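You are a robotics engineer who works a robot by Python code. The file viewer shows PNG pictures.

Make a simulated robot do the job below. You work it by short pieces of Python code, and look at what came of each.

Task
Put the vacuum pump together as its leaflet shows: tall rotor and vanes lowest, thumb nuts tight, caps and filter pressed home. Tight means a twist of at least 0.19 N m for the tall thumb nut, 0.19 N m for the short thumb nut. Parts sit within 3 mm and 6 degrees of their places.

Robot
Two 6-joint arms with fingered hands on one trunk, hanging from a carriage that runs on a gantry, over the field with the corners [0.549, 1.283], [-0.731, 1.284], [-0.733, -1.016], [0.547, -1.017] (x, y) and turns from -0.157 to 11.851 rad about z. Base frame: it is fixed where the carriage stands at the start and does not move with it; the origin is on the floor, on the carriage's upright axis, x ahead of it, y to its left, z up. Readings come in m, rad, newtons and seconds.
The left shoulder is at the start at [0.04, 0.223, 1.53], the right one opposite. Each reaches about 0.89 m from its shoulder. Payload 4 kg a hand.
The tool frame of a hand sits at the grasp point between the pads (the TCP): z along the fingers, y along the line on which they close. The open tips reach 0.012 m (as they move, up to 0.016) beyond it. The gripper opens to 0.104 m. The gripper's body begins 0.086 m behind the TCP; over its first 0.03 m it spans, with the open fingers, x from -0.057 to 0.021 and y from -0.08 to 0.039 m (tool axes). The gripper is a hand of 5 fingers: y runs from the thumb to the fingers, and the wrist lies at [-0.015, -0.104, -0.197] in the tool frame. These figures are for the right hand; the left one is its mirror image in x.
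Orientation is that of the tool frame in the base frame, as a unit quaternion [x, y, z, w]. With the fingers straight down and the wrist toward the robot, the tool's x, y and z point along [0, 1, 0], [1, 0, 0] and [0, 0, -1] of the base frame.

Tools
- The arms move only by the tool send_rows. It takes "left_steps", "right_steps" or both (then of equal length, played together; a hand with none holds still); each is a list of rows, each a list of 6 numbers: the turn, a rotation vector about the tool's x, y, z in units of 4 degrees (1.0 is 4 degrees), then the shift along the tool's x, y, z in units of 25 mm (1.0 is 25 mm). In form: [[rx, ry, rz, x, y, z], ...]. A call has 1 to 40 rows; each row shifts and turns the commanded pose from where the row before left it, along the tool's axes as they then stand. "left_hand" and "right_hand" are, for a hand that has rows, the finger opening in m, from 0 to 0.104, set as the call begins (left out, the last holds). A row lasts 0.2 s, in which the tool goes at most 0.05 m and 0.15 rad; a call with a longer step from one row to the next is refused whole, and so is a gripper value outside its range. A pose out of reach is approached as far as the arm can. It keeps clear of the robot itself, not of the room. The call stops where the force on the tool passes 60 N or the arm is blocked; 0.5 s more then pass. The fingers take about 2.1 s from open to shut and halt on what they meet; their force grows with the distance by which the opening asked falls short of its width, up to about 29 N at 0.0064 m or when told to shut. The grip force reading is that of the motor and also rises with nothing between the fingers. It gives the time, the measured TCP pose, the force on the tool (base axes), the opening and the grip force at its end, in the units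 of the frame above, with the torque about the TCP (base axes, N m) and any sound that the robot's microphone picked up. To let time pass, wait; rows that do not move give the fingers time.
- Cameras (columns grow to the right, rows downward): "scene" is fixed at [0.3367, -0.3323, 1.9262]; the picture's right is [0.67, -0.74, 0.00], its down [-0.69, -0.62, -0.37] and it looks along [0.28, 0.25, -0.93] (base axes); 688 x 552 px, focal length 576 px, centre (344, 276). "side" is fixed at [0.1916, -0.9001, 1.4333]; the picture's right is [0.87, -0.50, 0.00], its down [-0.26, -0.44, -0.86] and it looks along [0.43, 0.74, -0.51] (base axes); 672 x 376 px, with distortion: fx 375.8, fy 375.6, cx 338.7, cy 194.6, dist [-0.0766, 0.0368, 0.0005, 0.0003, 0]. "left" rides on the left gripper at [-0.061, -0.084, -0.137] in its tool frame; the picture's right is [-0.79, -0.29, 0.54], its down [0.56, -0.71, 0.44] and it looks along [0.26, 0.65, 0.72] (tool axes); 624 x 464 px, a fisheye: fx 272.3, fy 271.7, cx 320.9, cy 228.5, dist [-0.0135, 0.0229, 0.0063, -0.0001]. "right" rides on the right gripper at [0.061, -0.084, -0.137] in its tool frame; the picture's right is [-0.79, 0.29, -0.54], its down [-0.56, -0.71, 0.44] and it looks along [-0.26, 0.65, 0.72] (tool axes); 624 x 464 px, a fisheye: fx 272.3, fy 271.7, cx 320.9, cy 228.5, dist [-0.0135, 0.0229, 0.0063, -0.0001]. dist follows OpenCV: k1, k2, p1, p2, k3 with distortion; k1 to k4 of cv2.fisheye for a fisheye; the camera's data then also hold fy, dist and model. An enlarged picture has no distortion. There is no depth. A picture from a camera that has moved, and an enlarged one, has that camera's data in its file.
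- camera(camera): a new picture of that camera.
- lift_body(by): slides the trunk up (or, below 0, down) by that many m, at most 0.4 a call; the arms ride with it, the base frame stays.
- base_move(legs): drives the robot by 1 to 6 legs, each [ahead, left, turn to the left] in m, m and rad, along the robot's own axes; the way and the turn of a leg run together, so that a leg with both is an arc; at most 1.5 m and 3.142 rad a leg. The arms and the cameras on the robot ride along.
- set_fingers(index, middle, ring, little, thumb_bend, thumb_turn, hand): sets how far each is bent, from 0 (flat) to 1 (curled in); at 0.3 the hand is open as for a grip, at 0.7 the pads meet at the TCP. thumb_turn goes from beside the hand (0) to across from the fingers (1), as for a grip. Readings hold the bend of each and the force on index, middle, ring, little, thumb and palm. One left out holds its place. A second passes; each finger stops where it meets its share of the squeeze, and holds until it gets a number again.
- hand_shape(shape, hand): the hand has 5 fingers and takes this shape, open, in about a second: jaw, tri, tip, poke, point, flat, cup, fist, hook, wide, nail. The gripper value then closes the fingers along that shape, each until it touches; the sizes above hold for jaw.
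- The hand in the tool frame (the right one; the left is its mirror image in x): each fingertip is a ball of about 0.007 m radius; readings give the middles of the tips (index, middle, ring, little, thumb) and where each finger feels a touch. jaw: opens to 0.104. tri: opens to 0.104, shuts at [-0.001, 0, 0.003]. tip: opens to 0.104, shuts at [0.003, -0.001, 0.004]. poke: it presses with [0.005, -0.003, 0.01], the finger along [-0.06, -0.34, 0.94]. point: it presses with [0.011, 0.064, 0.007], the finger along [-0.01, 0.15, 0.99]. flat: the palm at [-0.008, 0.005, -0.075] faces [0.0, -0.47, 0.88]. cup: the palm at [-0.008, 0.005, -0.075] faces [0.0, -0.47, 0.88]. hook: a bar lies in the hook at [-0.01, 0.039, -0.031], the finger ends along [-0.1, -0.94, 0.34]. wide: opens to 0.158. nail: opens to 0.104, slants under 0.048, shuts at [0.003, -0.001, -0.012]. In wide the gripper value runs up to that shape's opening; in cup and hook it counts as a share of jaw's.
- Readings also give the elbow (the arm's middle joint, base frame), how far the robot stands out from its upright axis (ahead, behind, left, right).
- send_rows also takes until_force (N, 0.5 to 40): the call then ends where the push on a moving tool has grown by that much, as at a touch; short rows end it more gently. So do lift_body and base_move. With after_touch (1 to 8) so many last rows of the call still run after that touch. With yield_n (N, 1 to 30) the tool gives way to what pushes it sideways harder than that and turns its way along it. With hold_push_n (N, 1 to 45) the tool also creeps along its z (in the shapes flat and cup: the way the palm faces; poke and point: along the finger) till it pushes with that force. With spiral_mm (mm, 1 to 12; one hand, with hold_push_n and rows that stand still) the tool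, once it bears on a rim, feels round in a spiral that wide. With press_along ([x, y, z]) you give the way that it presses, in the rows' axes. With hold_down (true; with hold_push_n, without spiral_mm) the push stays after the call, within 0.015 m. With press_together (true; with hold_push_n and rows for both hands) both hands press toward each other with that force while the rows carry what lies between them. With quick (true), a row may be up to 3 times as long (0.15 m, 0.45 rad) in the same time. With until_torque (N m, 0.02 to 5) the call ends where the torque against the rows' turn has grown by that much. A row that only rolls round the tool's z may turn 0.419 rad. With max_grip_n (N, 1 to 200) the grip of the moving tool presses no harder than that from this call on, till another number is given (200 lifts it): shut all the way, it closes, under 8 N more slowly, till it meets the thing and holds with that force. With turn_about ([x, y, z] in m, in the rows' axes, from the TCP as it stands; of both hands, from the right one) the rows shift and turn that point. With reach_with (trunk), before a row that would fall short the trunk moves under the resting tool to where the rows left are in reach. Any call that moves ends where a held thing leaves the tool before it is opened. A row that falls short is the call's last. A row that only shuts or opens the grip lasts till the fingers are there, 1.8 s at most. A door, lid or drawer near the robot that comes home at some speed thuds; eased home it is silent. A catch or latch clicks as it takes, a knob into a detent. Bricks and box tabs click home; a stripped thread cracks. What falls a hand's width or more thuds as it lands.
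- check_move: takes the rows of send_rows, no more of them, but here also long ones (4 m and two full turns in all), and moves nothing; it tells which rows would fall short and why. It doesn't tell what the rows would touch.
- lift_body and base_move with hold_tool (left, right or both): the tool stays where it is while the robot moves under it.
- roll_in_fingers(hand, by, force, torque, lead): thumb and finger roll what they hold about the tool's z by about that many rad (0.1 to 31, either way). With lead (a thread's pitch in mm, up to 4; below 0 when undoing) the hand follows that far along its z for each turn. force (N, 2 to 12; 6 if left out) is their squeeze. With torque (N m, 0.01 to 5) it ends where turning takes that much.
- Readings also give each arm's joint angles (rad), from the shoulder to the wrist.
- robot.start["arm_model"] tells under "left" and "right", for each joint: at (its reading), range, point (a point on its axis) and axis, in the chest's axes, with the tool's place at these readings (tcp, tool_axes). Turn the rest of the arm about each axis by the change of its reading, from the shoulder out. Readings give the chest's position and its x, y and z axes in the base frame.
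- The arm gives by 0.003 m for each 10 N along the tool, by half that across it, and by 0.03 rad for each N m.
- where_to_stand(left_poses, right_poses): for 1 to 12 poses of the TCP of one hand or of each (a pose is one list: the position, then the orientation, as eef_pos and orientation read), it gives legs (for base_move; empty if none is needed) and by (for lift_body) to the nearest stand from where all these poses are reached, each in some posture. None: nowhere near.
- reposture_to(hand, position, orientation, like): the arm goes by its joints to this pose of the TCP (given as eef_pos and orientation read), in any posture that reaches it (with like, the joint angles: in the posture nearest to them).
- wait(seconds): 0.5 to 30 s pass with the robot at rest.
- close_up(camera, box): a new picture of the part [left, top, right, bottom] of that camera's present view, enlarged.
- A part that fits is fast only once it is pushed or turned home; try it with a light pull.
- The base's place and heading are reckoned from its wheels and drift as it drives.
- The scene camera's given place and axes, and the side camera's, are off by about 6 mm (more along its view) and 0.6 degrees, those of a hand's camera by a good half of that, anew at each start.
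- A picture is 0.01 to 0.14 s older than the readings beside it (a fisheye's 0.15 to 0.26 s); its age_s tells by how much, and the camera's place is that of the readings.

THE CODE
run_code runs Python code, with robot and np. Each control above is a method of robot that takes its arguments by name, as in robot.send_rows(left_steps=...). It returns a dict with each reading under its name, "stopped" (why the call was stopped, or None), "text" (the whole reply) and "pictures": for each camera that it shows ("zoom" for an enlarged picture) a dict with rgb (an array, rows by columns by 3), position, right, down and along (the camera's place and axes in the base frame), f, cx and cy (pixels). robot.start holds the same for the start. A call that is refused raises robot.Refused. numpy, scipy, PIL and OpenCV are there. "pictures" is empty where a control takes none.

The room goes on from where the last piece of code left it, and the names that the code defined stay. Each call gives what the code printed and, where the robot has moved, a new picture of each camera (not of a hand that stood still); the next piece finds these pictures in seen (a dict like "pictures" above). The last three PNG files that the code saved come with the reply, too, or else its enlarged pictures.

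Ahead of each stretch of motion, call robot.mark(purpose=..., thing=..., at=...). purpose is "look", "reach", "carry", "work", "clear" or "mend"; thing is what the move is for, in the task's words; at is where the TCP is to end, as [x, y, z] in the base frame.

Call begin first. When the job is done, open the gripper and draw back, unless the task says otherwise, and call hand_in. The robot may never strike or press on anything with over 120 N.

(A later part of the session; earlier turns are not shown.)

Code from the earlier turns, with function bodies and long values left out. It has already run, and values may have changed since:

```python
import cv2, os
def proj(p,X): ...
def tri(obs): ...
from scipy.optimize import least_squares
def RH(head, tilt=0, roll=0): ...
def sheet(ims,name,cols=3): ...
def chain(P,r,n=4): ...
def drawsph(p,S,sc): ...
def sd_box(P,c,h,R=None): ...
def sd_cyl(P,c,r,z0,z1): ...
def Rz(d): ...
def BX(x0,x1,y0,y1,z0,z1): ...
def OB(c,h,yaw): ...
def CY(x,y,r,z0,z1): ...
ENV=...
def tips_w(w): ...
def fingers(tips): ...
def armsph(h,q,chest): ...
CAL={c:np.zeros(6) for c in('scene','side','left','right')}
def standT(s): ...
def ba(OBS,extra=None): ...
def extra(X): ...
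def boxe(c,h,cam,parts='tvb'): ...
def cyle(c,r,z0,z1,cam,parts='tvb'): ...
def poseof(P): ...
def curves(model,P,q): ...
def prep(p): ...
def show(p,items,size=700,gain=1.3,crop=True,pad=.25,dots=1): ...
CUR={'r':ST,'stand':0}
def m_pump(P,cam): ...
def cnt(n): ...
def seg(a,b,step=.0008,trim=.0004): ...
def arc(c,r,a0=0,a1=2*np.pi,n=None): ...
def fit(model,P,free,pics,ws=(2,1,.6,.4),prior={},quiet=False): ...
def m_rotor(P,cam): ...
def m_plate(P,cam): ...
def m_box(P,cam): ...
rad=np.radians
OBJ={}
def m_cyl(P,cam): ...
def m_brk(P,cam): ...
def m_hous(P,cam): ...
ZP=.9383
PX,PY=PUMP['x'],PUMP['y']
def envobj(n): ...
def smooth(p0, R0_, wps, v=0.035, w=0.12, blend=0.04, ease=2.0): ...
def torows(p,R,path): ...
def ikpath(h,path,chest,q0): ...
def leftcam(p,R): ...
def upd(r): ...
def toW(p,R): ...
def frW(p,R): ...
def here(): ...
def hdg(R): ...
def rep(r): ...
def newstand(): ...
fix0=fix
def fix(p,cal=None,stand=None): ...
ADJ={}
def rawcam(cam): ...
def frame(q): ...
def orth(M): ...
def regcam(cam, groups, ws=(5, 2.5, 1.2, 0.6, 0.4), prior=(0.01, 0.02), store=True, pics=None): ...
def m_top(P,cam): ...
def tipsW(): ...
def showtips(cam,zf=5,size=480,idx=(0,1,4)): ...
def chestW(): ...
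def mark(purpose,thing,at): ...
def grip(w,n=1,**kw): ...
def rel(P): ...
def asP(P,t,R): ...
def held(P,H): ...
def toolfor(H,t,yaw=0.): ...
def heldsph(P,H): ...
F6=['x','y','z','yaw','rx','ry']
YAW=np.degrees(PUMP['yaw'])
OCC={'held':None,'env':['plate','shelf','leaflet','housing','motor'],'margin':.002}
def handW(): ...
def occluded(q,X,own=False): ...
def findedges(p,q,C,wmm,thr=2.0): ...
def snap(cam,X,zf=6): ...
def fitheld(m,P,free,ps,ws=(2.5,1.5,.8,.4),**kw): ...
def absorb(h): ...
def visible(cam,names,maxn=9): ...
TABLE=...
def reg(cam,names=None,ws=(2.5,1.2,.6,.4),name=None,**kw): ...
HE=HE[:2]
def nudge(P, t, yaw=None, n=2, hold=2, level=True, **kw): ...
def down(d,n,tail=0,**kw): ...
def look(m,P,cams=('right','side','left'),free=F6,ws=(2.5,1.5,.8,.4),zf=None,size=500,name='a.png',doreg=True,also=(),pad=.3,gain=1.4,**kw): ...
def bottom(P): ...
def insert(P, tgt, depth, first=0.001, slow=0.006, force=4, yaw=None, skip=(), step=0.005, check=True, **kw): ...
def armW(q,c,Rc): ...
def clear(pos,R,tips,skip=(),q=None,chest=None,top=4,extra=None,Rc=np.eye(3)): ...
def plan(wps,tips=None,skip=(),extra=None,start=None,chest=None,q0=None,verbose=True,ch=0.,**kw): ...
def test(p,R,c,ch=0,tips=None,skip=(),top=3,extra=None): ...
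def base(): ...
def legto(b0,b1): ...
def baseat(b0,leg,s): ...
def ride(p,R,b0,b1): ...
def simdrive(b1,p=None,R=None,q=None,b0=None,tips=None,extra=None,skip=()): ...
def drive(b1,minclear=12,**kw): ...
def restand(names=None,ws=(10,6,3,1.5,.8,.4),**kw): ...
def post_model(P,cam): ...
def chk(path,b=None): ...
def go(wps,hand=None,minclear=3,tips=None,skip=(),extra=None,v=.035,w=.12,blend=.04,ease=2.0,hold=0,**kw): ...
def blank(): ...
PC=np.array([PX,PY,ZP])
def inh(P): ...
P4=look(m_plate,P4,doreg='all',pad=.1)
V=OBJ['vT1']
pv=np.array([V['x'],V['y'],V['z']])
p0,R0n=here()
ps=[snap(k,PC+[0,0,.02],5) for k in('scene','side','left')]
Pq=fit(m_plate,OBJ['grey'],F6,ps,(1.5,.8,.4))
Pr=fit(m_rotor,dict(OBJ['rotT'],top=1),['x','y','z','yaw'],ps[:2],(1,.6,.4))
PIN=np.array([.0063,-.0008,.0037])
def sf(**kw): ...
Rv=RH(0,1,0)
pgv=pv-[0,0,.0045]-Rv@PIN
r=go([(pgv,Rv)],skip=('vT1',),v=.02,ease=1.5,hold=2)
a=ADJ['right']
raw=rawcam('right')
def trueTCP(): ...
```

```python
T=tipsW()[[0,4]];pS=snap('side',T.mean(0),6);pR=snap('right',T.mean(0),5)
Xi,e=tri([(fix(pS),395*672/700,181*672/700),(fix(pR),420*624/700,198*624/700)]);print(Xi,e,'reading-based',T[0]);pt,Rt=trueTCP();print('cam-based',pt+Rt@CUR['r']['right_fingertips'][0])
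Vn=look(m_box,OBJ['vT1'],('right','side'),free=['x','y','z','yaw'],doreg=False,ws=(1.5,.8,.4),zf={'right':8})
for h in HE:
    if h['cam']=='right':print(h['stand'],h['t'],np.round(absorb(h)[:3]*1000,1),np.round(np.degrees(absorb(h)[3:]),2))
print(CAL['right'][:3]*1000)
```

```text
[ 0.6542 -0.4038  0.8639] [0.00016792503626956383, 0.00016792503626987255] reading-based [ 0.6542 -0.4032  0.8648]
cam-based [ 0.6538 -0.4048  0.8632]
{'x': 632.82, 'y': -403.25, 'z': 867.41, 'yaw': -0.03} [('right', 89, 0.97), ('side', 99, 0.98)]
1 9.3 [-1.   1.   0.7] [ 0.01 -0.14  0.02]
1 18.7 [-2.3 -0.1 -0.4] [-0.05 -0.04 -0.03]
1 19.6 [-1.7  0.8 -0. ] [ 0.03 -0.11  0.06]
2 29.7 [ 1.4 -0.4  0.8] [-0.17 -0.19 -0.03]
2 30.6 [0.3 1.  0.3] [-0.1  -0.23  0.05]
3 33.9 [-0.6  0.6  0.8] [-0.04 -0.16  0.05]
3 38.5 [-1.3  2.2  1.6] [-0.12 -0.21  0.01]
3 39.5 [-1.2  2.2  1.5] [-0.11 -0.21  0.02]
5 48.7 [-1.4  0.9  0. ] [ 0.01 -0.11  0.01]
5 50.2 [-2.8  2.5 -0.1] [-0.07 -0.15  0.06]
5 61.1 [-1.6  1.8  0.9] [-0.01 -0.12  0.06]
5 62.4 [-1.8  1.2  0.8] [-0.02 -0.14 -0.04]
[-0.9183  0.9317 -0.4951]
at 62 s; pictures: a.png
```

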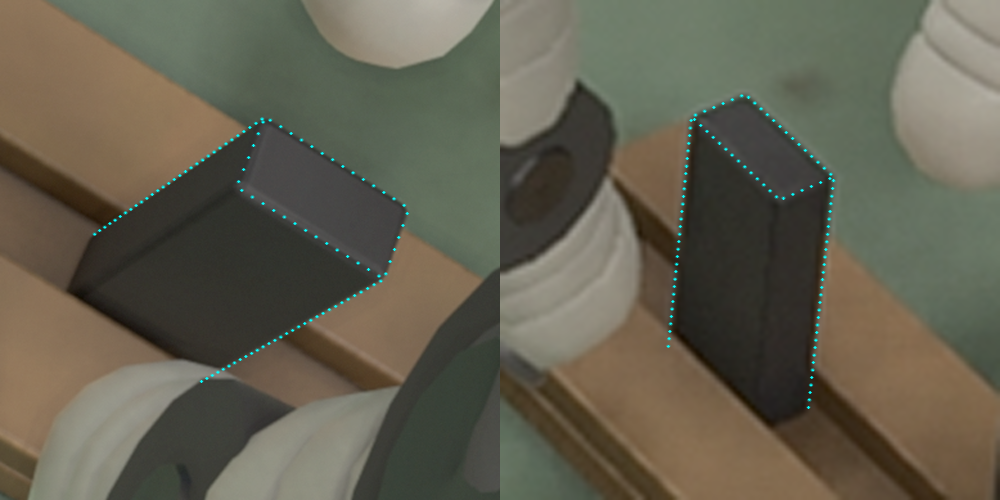

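```python
CAL['right']=np.r_[[-.0018,.0008,.0003],rad([-.03,-.14,.03])];OBJ['vT1']=Vn
r=sf(index=.7,thumb_bend=.7,thumb_turn=.95)
ADJ.pop('right',None)
V1=look(m_box,Vn,('right','side'),ws=(2,1.2,.8,.4),zf={'right':8},pad=.6);inh(V1)
```

```text
t 63.7 stop:None W [ 0.634  -0.4099  0.8683] [-0.39  0.97  0.  ] F [-0.1, 1.0, 0.5] M [-0.02, 0.01, 0.0] w 0.0002 ff [3.9, 0.1, 0.1, 0.1, 3.8, 0.1]
  tips [[0.0062, 0.0081, 0.0049], [-0.0093, 0.0432, 0.0041], [-0.0299, 0.043, 0.0009], [-0.0528, 0.042, -0.0116], [0.007, -0.006, 0.002]] [0.67, 0.42, 0.42, 0.43, 0.7, 0.97] [[0.0067, 0.0049, 0.0045], None, None, None, [0.0069, -0.001, 0.003]]
['housing', 'red', 'yellow', 'blackN1', 'brassN1', 'brassN2']
right reg [ 0.52 -0.05 -0.45] [-0.03 -0.    0.  ] [(515, 0.94), (170, 0.91), (123, 1.0), (149, 0.68), (152, 0.78), (131, 0.73)]
{'x': 635.88, 'y': -403.19, 'z': 867.8, 'yaw': 0.88, 'rx': 0.88, 'ry': 9.53} [('right', 43, 0.93), ('side', 50, 0.82)]
in hand [6.7 1.8 0.5] [ 1.1 10.5  1.4]
at 64 s; pictures: scene, right, side, a.png
```

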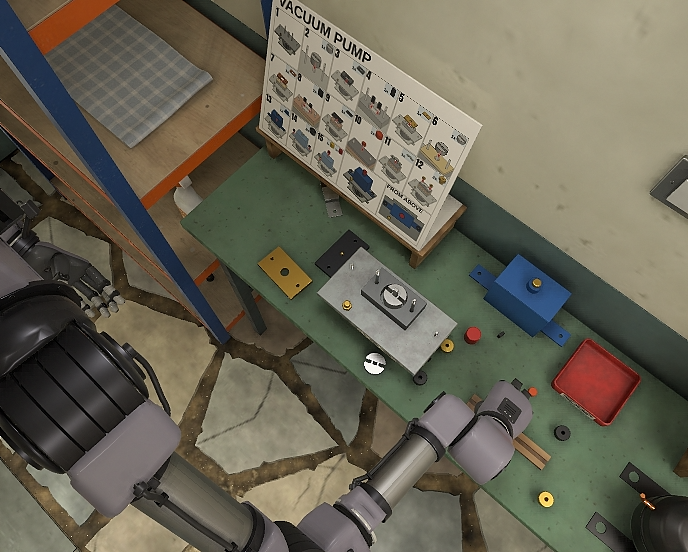

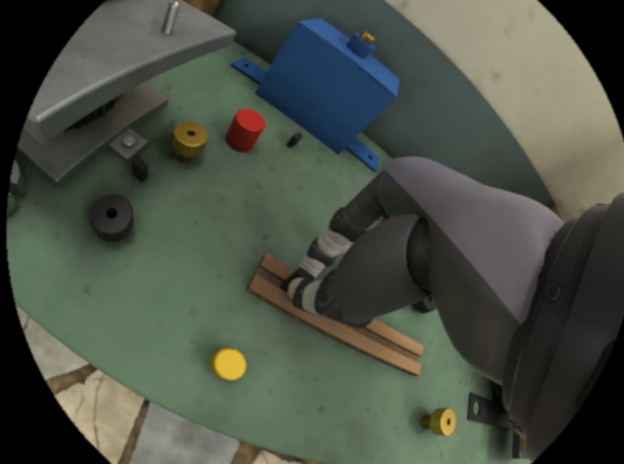

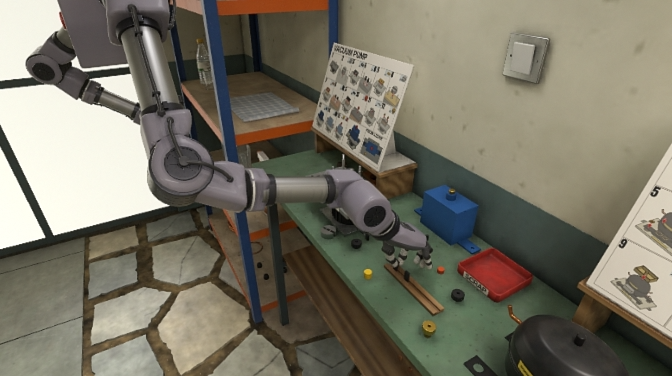

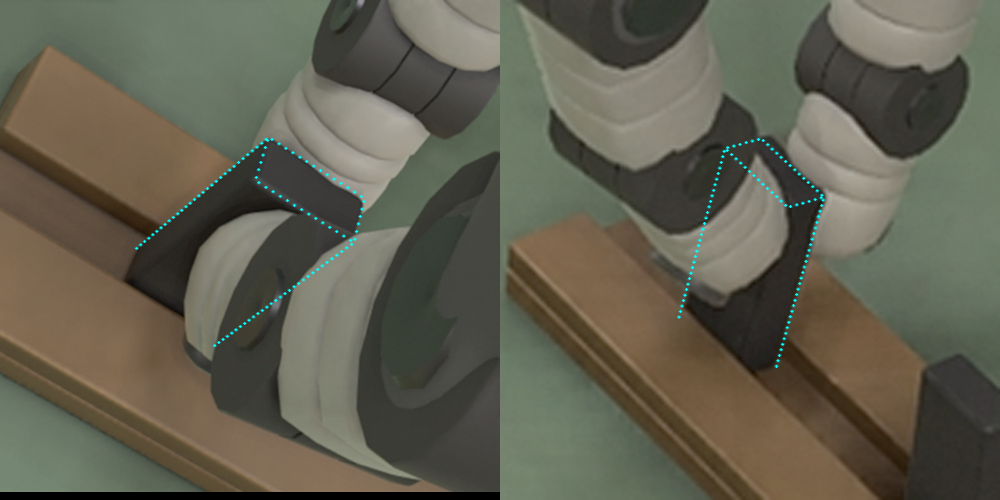

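```python
V1['parts']='tvb';V1['h']=.0255
H=rel(V1);EX=heldsph(V1,H);ENV.pop('vT1',None)
RT=OBJ['rotT'];ZR=.9643;ryaw=np.degrees(RT['yaw'])
def slot(RT,s,r=.0143,z=ZR): return np.array([RT['x'],RT['y'],z])+Rz(np.degrees(RT['yaw']))@[0,s*r,0]
ph,Rh=toolfor(H,slot(RT,1,.0165)+[0,0,.008+V1['h']],ryaw);print(ph,hdg(Rh));p0,R0n=here()
wps=[(p0+[0,0,.03],R0n),(np.array([.645,-.32,1.04]),Rh),(ph+[0,0,.07],Rh),(ph,Rh)]
path=plan(wps,extra=EX,skip=('rail','table'),v=.03,blend=.03);print(chk(path))
pe,_=toolfor(H,slot(RT,1)+[0,0,-.013+V1['h']],ryaw);print(clear(pe,Rh,np.array(CUR['r']['right_fingertips']),top=5))
pe,_=toolfor(H,slot(RT,-1)+[0,0,-.013+V1['h']],ryaw);print(clear(pe,Rh,np.array(CUR['r']['right_fingertips']),top=5))
```

```text
[ 0.6601 -0.1534  0.9981] [-2.6227 10.5118 -0.8163]
17 rows ikerr 0.0000 margins [0.71 0.41 0.23 2.07 0.64 2.28] |j6|>0.68 qend [-0.15  0.01  2.13 -0.04 -1.15  0.05] 
   [(6.4, 'shaft', 'held', 0.95), (8.0, 'stack', 'held', 0.98), (13.5, 'studL', 't', 0.93), (14.6, 'studR', 'held', 0.68), (27.6, 'vT2', 'i', 0.0), (34.0, 'plate', 'held', 0.98)]
every row is in reach
[(2.4, 'stack', 'i'), (3.2, 'shaft', 'i'), (15.6, 'studL', 't'), (18.3, 'studR', 'l'), (28.4, 'plate', 'i')]
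[(2.4, 'stack', 'i'), (4.0, 'shaft', 't'), (16.4, 'studR', 'i'), (28.4, 'plate', 'i'), (36.7, 'motor', 'i')]
at 64 s; pictures: scene, side
```

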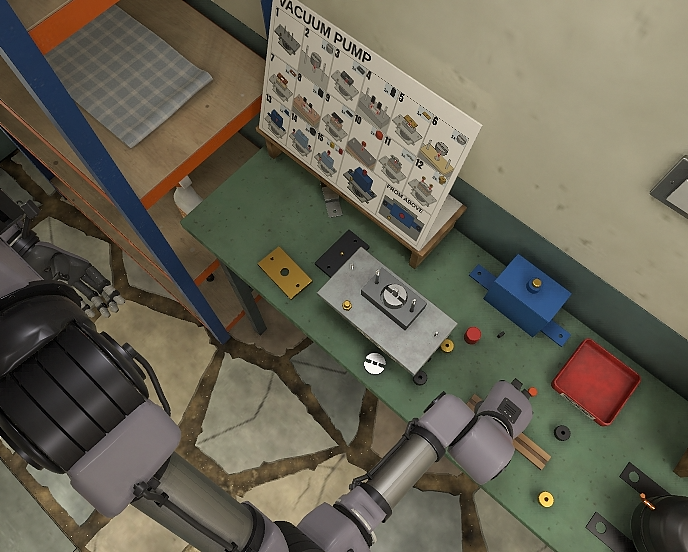

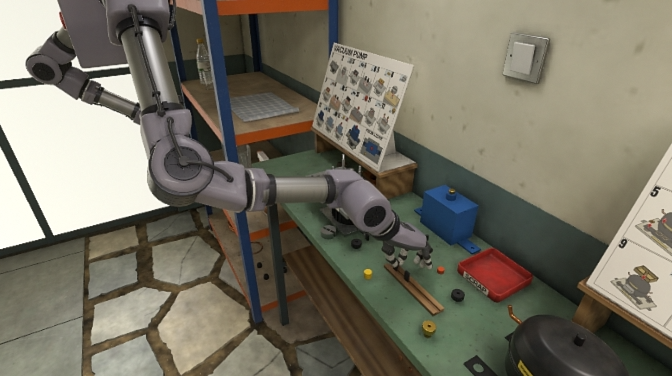

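```python
ph,Rh=toolfor(H,slot(RT,1,.0175)+[0,0,.009+V1['h']],ryaw)
wps=[(p0+[0,0,.03],R0n),(np.array([.645,-.32,1.04]),Rh),(ph+[0,0,.07],Rh),(ph,Rh)]
mark('carry','tall vane',ph-[0,.003,.02])
r=go(wps,extra=EX,skip=('rail','table'),v=.03,blend=.03,hold=2,ease=2.5);print(r['right_fingertips'])
TABLE=['grey']+TABLE;OBJ['grey']['parts']='tvb'
V2=look(m_box,held(V1,H),ws=(3,2,1.2,.8,.4),zf={'right':7},pad=.8,doreg='all');inh(V2);print((bottom(V2)-slot(RT,1))*1000)
```

```text
18 rows ikerr 0.0000 margins [0.7  0.41 0.23 2.07 0.64 2.27] |j6|>0.68 qend [-0.15  0.01  2.13 -0.05 -1.15  0.05] 
   [(7.4, 'shaft', 'held', 0.95), (9.0, 'stack', 'held', 0.98), (12.5, 'studL', 't', 0.92), (15.2, 'studR', 'held', 0.68), (27.4, 'vT2', 'i', 0.0), (35.0, 'plate', 'held', 0.98)]
t 67.8 stop:None W [ 0.6604 -0.1525  1.0004] [-2.54 10.56 -0.58] F [-0.2, 0.5, 0.5] M [0.04, -0.04, 0.01] w 0.0 ff [3.9, 0.1, 0.0, 0.1, 4.0, 0.0]
  > right joints allow a turn about the tool's z of: [0.349, -1.92]
  miss mm [ 0.31 -0.11  1.32] deg [ 0.23 -0.06  0.13]
[[0.0054, 0.0092, 0.0039], [-0.0093, 0.0432, 0.0041], [-0.0299, 0.043, 0.0009], [-0.0528, 0.042, -0.0116], [0.0084, -0.0015, 0.0001]]
['pump', 'grey', 'brass', 'black', 'rotS', 'bracket', 'blackN2', 'brassN2', 'orange']
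right reg [-0.26  0.26  0.17] [ 0.01 -0.04  0.08] [(157, 0.76), (335, 0.71), (254, 0.84), (218, 0.93), (315, 0.86), (426, 0.74), (156, 0.78), (155, 0.66), (109, 0.5)]
['pump', 'grey', 'brass', 'black', 'rotS', 'housing', 'yellow', 'blackN1', 'blackN2']
left reg [ 0.54 -1.46 -0.41] [-0.01 -0.05  0.04] [(207, 0.62), (395, 0.77), (375, 0.91), (318, 0.96), (328, 0.96), (342, 0.66), (127, 0.85), (157, 0.75), (132, 0.89)]
{'x': 662.99, 'y': -144.75, 'z': 998.7, 'yaw': -10.01, 'rx': 1.85, 'ry': 1.06} [('right', 30, 0.7), ('side', 41, 0.83), ('left', 67, 0.87)]
in hand [7.9 1.8 2. ] [ 0.8 11.9 -7.5]
[0.2365 5.0428 8.915 ]
at 68 s; pictures: scene, right, side, a.png
```

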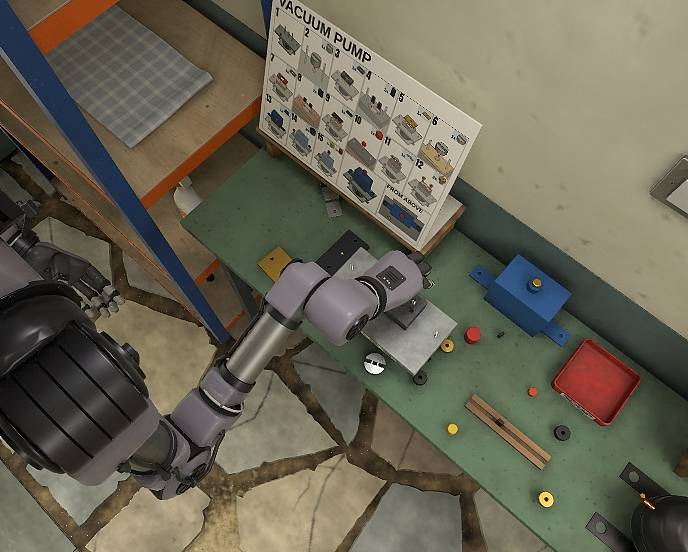

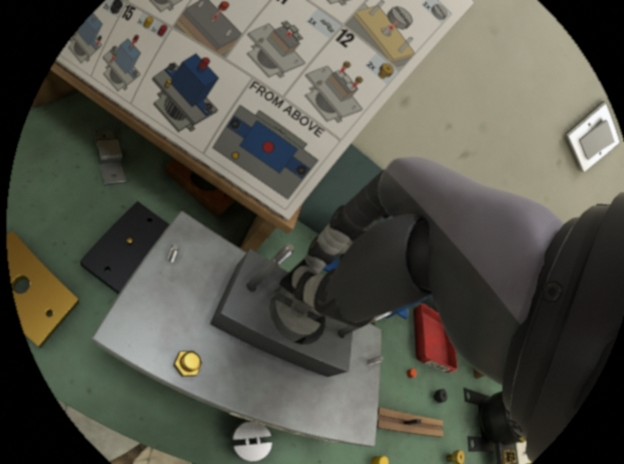

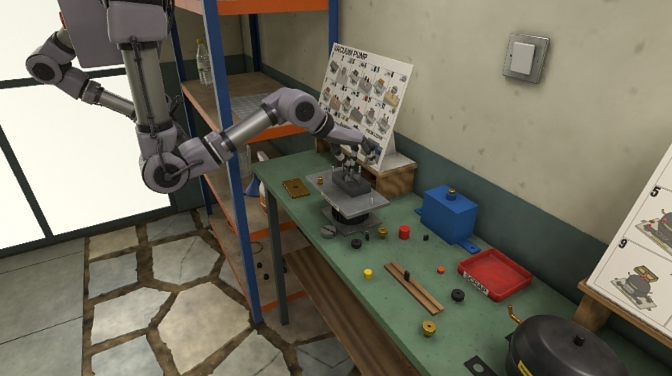

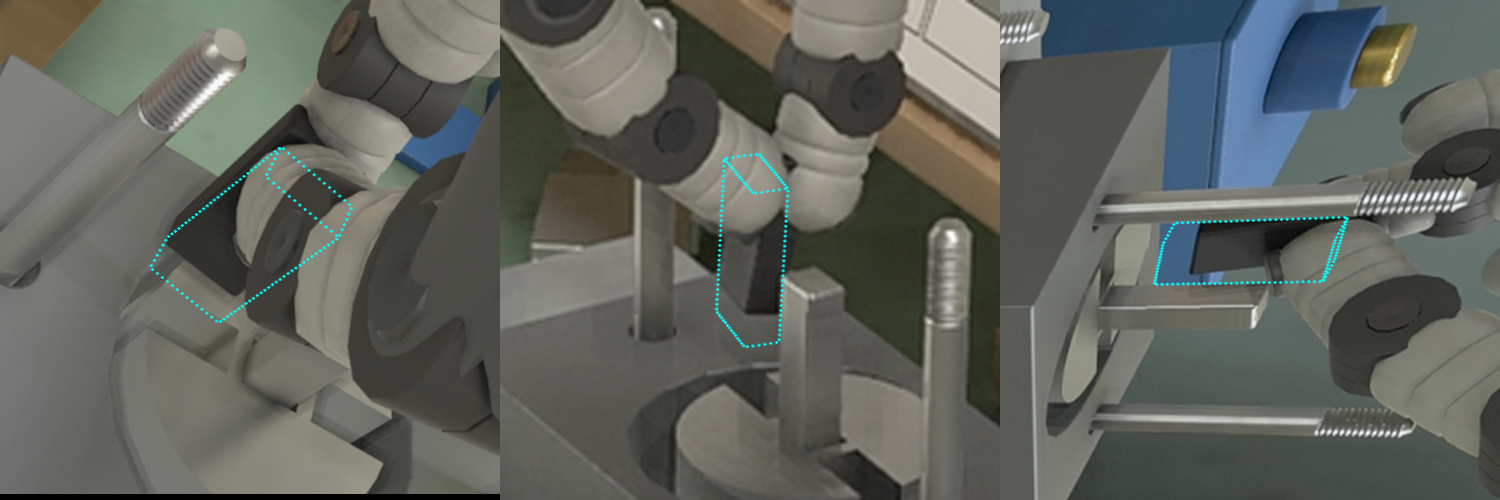

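```python
def grid(p,c,half,size=700,gain=1.6,step=None):
    # crop around 3D point c (half in m) with pixel ticks of the zoomed picture
    q=fix(p);u,v=proj(q,c);h=half*q['f']/((np.array(c)-q['position'])@q['along']);Hh,W=p['rgb'].shape[:2]
    x0,y0=int(max(0,u-h)),int(max(0,v-h));x1,y1=int(min(W,u+h)),int(min(Hh,v+h));s=size/max(x1-x0,y1-y0)
    im=cv2.resize((255*(p['rgb'][y0:y1,x0:x1]/255.)**(1/gain)).astype(np.uint8),None,fx=s,fy=s,interpolation=cv2.INTER_CUBIC)
    return im,(lambda a,b:(p,x0+a/s,y0+b/s))
c=poseof(V2)[0]-[0,0,.008]
gs=[grid(p,c,.022,500,1.9) for p in look.ps];sheet([g[0] for g in gs],'a.png')
print(CUR['r']['right_touch'],CUR['r']['right_bend'])
```

```text
[[0.0061, 0.0077, 0.004], None, None, None, [0.0071, 0.0015, 0.0035]] [0.68, 0.42, 0.42, 0.43, 0.75, 0.97]
at 68 s; pictures: a.png
```

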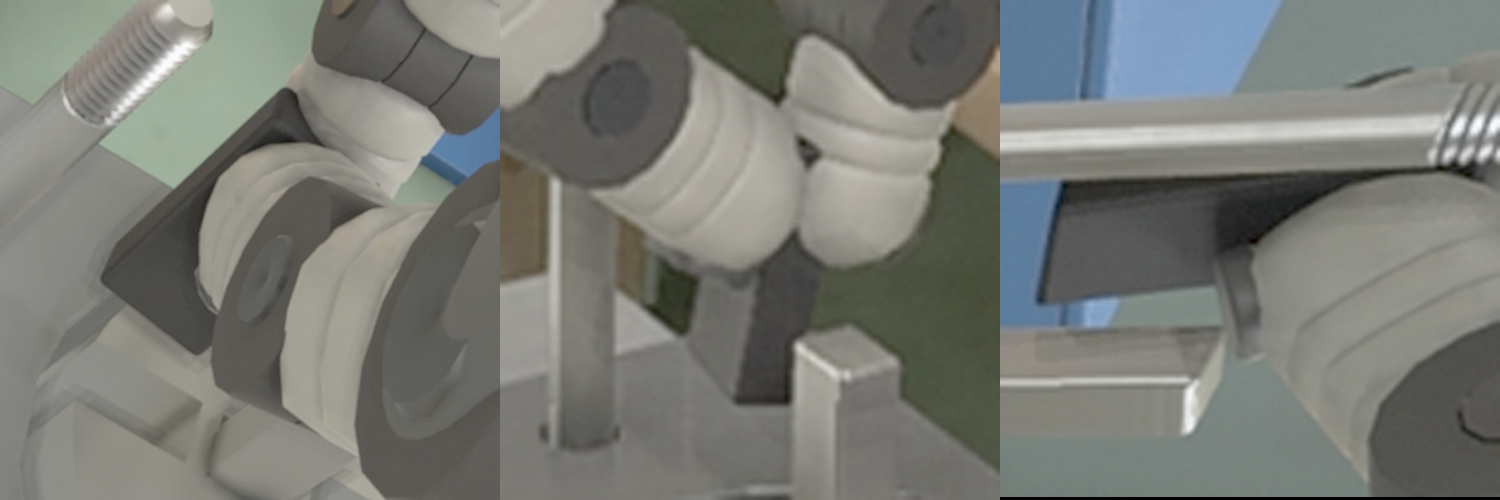

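```python
def pnp(P,obs,free=F6):
    def f(x):
        t,R=poseof({**P,**dict(zip(free,x))});return np.concatenate([proj(fix(p),t+R@np.array(X))-[u,v] for X,(p,u,v) in obs]+[(x-x0)*.05])
    x0=np.array([P.get(k,0) for k in free]);s=least_squares(f,x0,x_scale=1e-3);print('pnp res',np.round(s.fun[:-len(free)],1));return {**P,**dict(zip(free,map(float,s.x)))}
w,l,h=.0028,.0058,.0255;g=[a[1] for a in gs]
Vq=pnp(V2,[([-w,l,-h],g[0](104,281)),([w,l,-h],g[0](110,246)),([-w,-l,-h],g[0](198,353)),([w,l,0],g[0](289,87)),([-w,-l,-h],g[1](235,404)),([w,-l,-h],g[1](291,404)),([-w,l,-h],g[1](185,337)),([-w,-l,-h],g[2](36,303))])
print({k:round(Vq[k],4) for k in F6})
V2=fitheld(m_box,Vq,F6,look.ps,(.8,.5,.3));inh(V2);print((bottom(V2)-slot(RT,1))*1000)
sheet([show(p,[(m_box,V2)],500,pad=.5,gain=1.8) for p in look.ps],'a.png')
```

```text
pnp res [-4.3  3.3  1.8 -3.   1.   0.6  1.2 -1.3  1.8 -0.2  1.4 -0.8 -0.5  1.1 -0.4  1.1]
{'x': 0.6677, 'y': -0.1445, 'z': 1.0029, 'yaw': -0.0508, 'rx': 0.072, 'ry': 0.1724}
{'x': 667.51, 'y': -143.95, 'z': 1002.79, 'yaw': -7.43, 'rx': 2.49, 'ry': 9.51} [('right', 60, 0.97), ('side', 57, 0.68), ('left', 74, 0.55)]
in hand [ 8.8  7.  -1.2] [ 0.9 20.3 -4.8]
[ 1.0218  6.1252 13.3637]
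at 68 s; pictures: a.png
```

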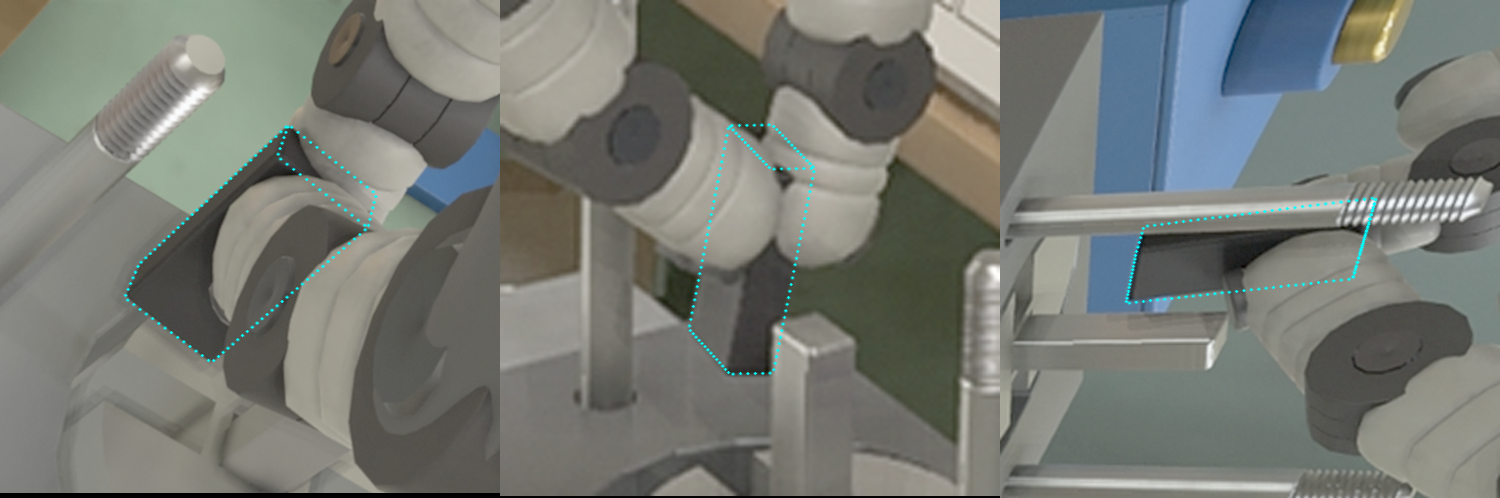

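```python
H=rel(V2);tg=slot(RT,1,.015)
pe,Re=toolfor(H,tg+[0,0,.003+V2['h']],ryaw);print(hdg(Re),clear(pe,Re,np.array(CUR['r']['right_fingertips']),top=5),clear(pe-[0,0,.01],Re,np.array(CUR['r']['right_fingertips']),top=5))
V3=nudge(V2,tg+[0,0,.0035+V2['h']],ryaw,n=3);print(CUR['r']['right_fingertips'])
V3=look(m_box,V3,ws=(2,1.2,.8,.5,.3),zf={'right':7},pad=.8,gain=1.8);inh(V3);print((bottom(V3)-tg)*1000)
```

```text
[ 4.0357 20.1663 -2.7736] [(0.5, 'shaft', 'i'), (16.6, 'studL', 't'), (17.4, 'stack', 't'), (23.0, 'studR', 'l'), (43.4, 'plate', 't')] [(0.5, 'shaft', 'i'), (7.4, 'stack', 't'), (14.7, 'studL', 'i'), (16.8, 'studR', 'l'), (33.4, 'plate', 't')]
t 69.1 stop:None W [ 0.6549 -0.1576  0.9894] [ 4.39 20.2  -2.84] F [-0.3, -0.3, -0.5] M [0.04, 0.0, -0.01] w 0.0 ff [4.0, 0.0, 0.0, 0.1, 4.1, 0.0]
  > right joints allow a turn about the tool's z of: [0.698, -2.094]
[[0.0054, 0.0092, 0.0039], [-0.0093, 0.0432, 0.0041], [-0.0299, 0.043, 0.0009], [-0.0528, 0.042, -0.0116], [0.0084, -0.0015, 0.0001]]
['grey', 'black', 'rotS', 'bracket', 'blackN1', 'blackN2', 'orange']
right reg [0.61 1.09 0.26] [-0.06 -0.06  0.03] [(337, 0.62), (191, 0.95), (238, 0.91), (420, 0.77), (88, 0.78), (158, 0.73), (109, 0.64)]
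{'x': 660.62, 'y': -147.84, 'z': 991.51, 'yaw': -12.38, 'rx': -0.02, 'ry': 1.28} [('right', 57, 0.82), ('side', 56, 0.66), ('left', 68, 0.76)]
in hand [ 9.3  6.7 -0.2] [ -3.5  21.4 -16.9]
[-2.2416  0.4217  1.72  ]
at 69 s; pictures: scene, right, side, a.png
```

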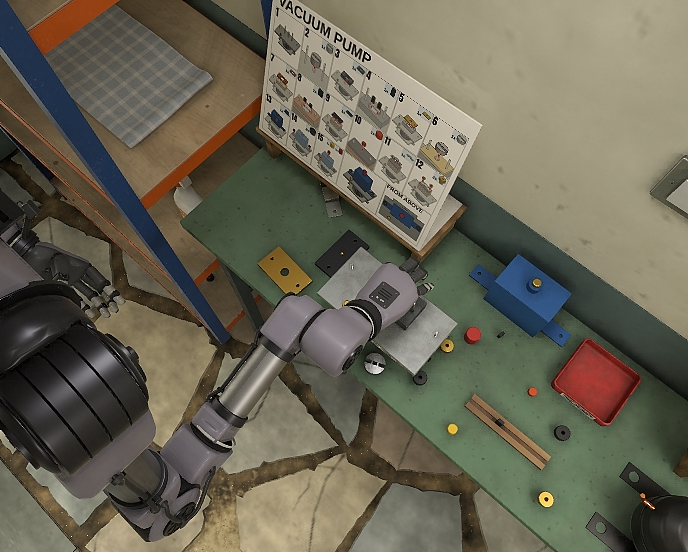

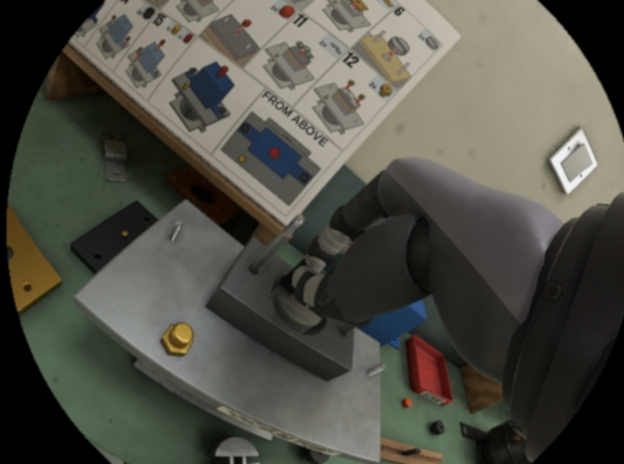

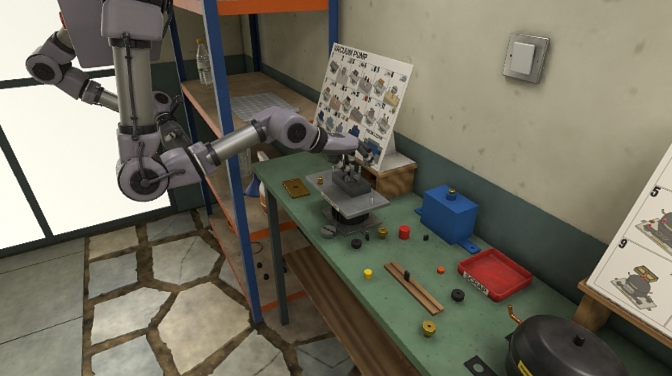

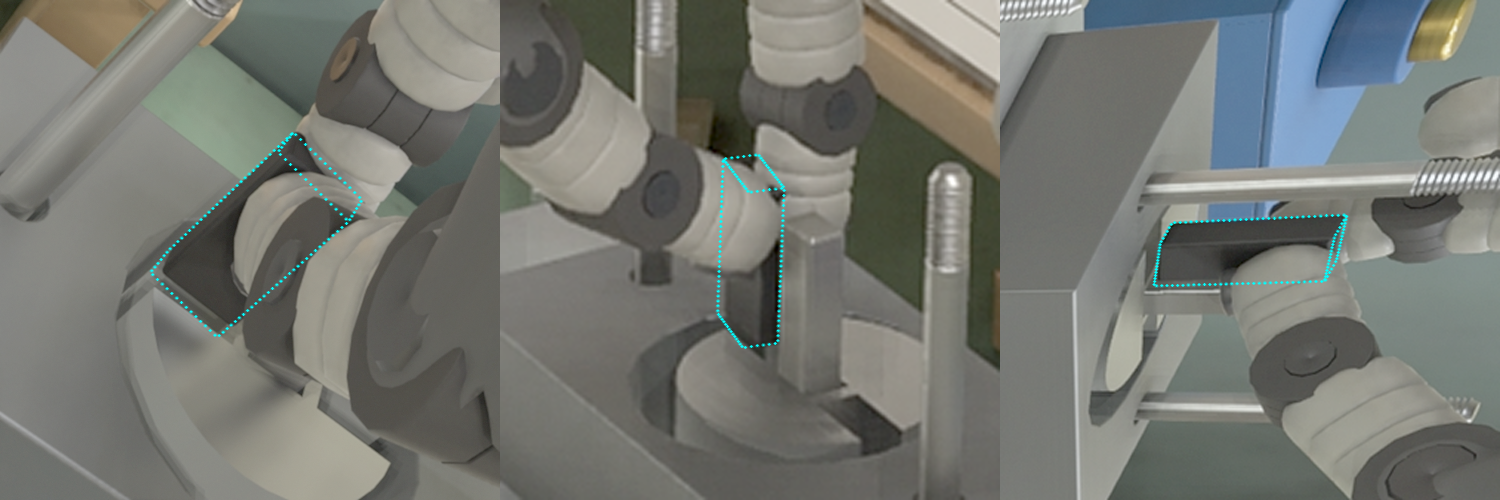

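```python
def camrel(P,a):
    t,R=poseof(P);return a['pose'][1].T@(t-a['pose'][0]),a['pose'][1].T@R
def camabs(P,C,a=None):
    a=a or ADJ['right'];return asP(P,a['pose'][0]+a['pose'][1]@C[0],a['pose'][1]@C[1])
hr=[h for h in HE if h['cam']=='right']
C=camrel(V2,hr[-2]['a']);Vp=camabs(V2,C);print({k:round(Vp[k],4) for k in F6},(bottom(Vp)-tg)*1000)
V3=fitheld(m_box,Vp,F6,look.ps,(.6,.4,.3),prior={'yaw':.05,'rx':.03,'ry':.03});print((bottom(V3)-tg)*1000)
sheet([show(p,[(m_box,P_),(m_rotor,dict(RT,top=1))],500,pad=.1,gain=1.9) for P_ in(Vp,V3) for p in look.ps],'a.png')
```

```text
{'x': 0.6616, 'y': -0.1485, 'z': 0.992, 'yaw': -0.0203, 'rx': -0.002, 'ry': -0.0011} [-0.6466 -0.2991  2.2117]
{'x': 661.74, 'y': -148.56, 'z': 991.69, 'yaw': 0.99, 'rx': -0.43, 'ry': -0.05} [('right', 55, 0.87), ('side', 53, 0.83), ('left', 74, 0.57)]
[-0.536  -0.4792  1.8945]
at 69 s; pictures: a.png
```

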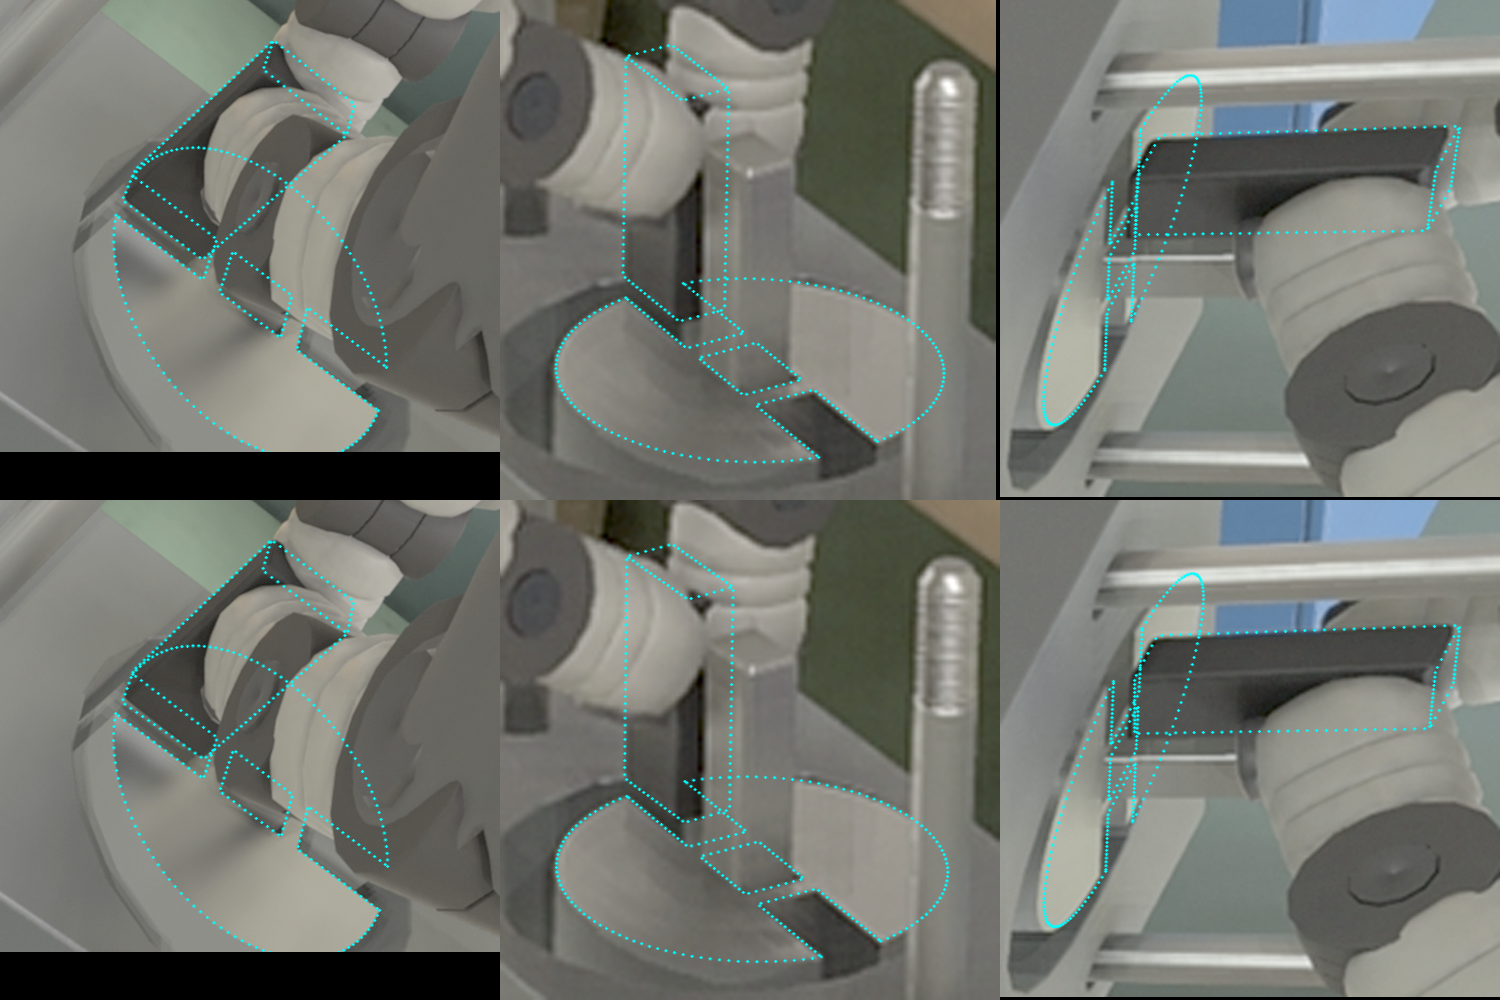

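```python
Vm=dict(Vp,x=(Vp['x']+V3['x'])/2,y=(Vp['y']+V3['y'])/2)
r=insert(Vm,tg,.010,first=.0003,force=2.5,yaw='keep',check=False,step=.002);print(r['right_fingertips'])
def predict(m,P,C,tg,cams=('right','side','left'),also=(),refit=True,gain=1.9,ws=(.6,.4,.3),**kw):
    c=poseof(P)[0];reg('right')
    if 'left' in cams: reg('left')
    Pp=camabs(P,C);c=poseof(Pp)[0]-[0,0,P.get('h',0)/2];rr=P.get('r') or P['hl'];zf={'right':float(np.clip(.11/rr,2.4,7)),'side':6,'left':12 if rr<.03 else 8,'scene':6}
    look.ps=[snap(k,c,zf[k]) for k in cams];print('pred',np.round((bottom(Pp)-tg)*1000,2),np.round(np.degrees([Pp['yaw'],Pp['rx'],Pp['ry']]),2))
    Pf=Pp
    if refit: Pf=fitheld(m,Pp,F6,look.ps,ws,prior={'yaw':.05,'rx':.03,'ry':.03});print('fit',np.round((bottom(Pf)-tg)*1000,2))
    sheet([show(p,[(m,Pp)]+list(also),500,pad=.15,gain=gain) for p in look.ps],'a.png');return Pp,Pf
Vp,V4=predict(m_box,V3,C,tg,also=[(m_rotor,dict(RT,top=1))])
```

```text
t 70.9 stop:None W [ 0.6565 -0.157   0.9779] [ 4.39 20.2  -2.84] F [-0.3, -0.4, 0.3] M [-0.01, -0.04, 0.0] w 0.0 ff [4.0, 0.1, 0.0, 0.0, 4.0, 0.0]
  > right joints allow a turn about the tool's z of: [0.698, -2.094]
  moved mm [  1.6   0.6 -11.5]
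[[0.0054, 0.0092, 0.0039], [-0.0093, 0.0432, 0.0041], [-0.0299, 0.043, 0.0009], [-0.0528, 0.042, -0.0116], [0.0084, -0.0015, 0.0001]]
['grey', 'black', 'rotS', 'bracket', 'blackN1', 'blackN2', 'orange']
right reg [0.72 0.34 0.69] [-0.16 -0.12 -0.05] [(310, 0.62), (186, 0.96), (238, 0.91), (420, 0.74), (92, 0.74), (157, 0.68), (109, 0.62)]
['grey', 'brass', 'black', 'rotS', 'housing', 'yellow', 'blackN1', 'blackN2', 'brassN2']
left reg [ 0.63 -1.33 -0.55] [-0.02 -0.05  0.03] [(372, 0.74), (377, 0.94), (318, 0.96), (321, 0.94), (316, 0.67), (127, 0.85), (157, 0.8), (130, 0.86), (157, 0.56)]
pred [ 0.02 -0.34 -6.52] [-1.24 -0.22 -0.13]
{'x': 662.91, 'y': -148.29, 'z': 983.12, 'yaw': -3.92, 'rx': 0.02, 'ry': 0.42} [('right', 27, 0.93), ('side', 32, 0.88), ('left', 46, 0.78)]
fit [ 0.43 -0.01 -6.68]
at 71 s; pictures: scene, right, side, a.png
```

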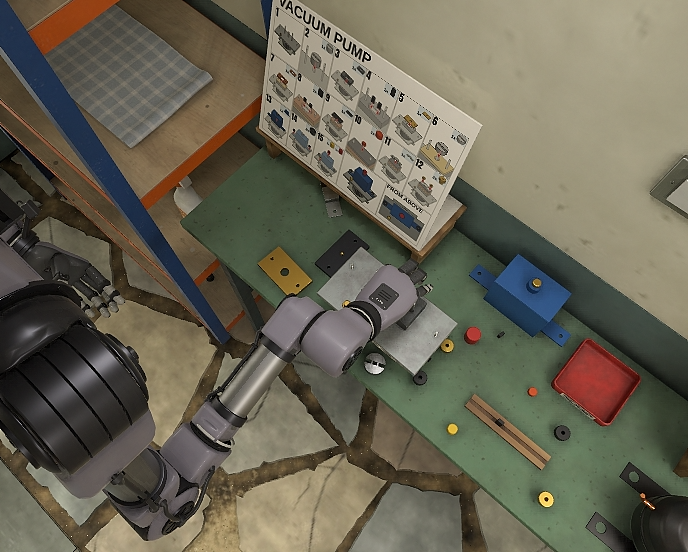

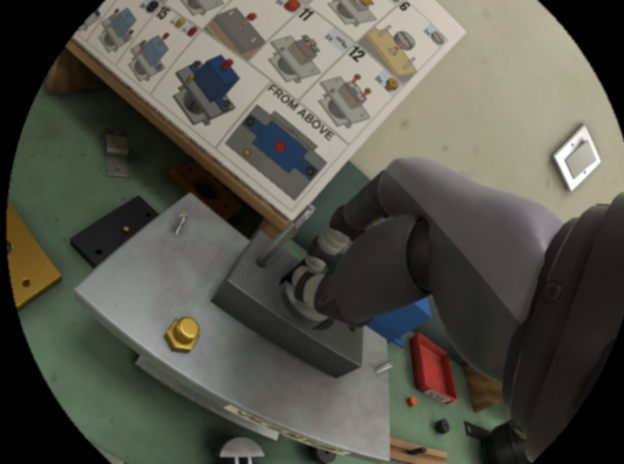

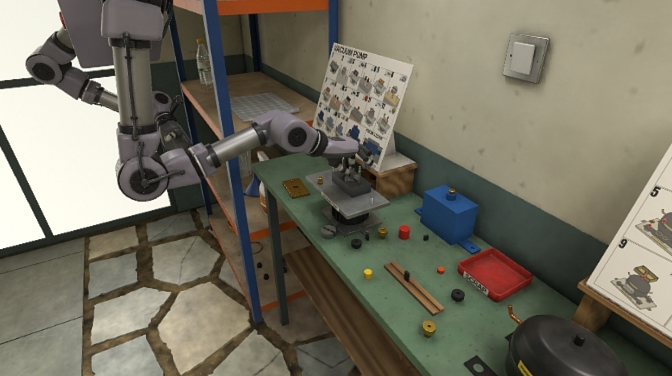

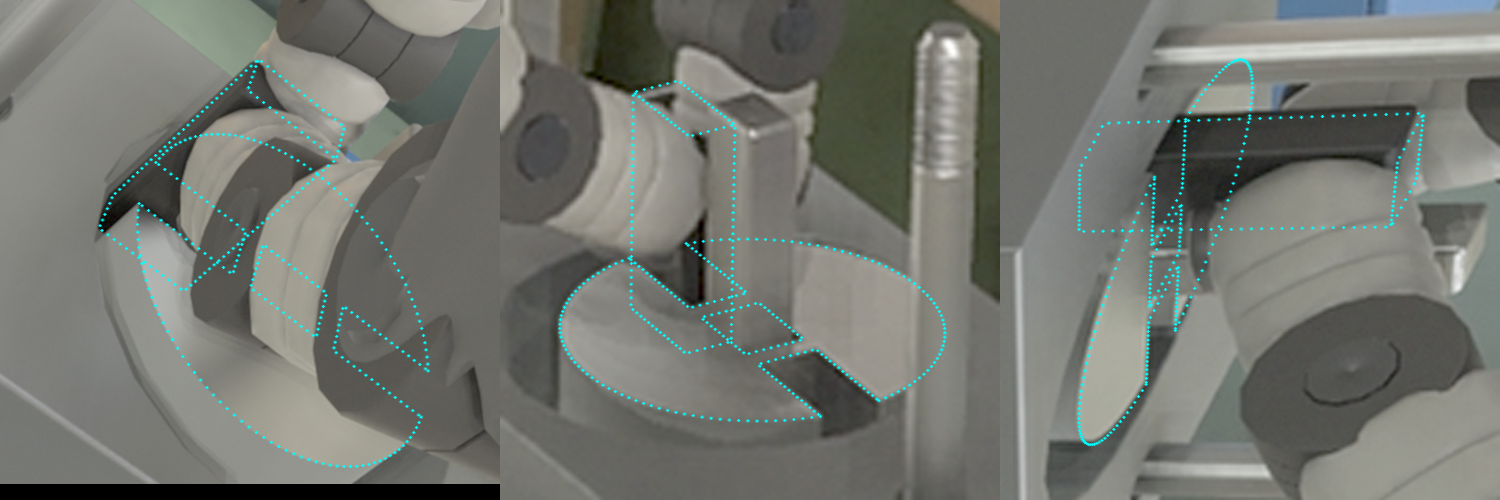

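```python
mark('clear','tall vane',here()[0]+[-.003,0,.055])
r=sf(index=.58)
ps=[snap('right',tg+[0,0,.005],6),snap('side',tg+[0,0,.005],6),snap('left',tg+[0,0,.005],12)]
sheet([grid(p,tg+[0,0,.005],.03,500,1.8)[0] for p in ps],'a.png')
```

```text
t 72.2 stop:None W [ 0.6567 -0.1571  0.9783] [ 4.39 20.2  -2.84] F [-0.1, 0.2, 0.5] M [-0.01, 0.0, -0.01] w 0.0161 ff [0.0, 0.0, 0.1, 0.1, 0.0, 0.1]
  tips [[0.0075, 0.0223, 0.0046], [-0.0093, 0.0432, 0.0041], [-0.0299, 0.043, 0.0009], [-0.0528, 0.042, -0.0116], [0.0075, -0.009, 0.0012]] [0.57, 0.42, 0.42, 0.43, 0.63, 0.96] None
at 72 s; pictures: scene, right, side, a.png
```

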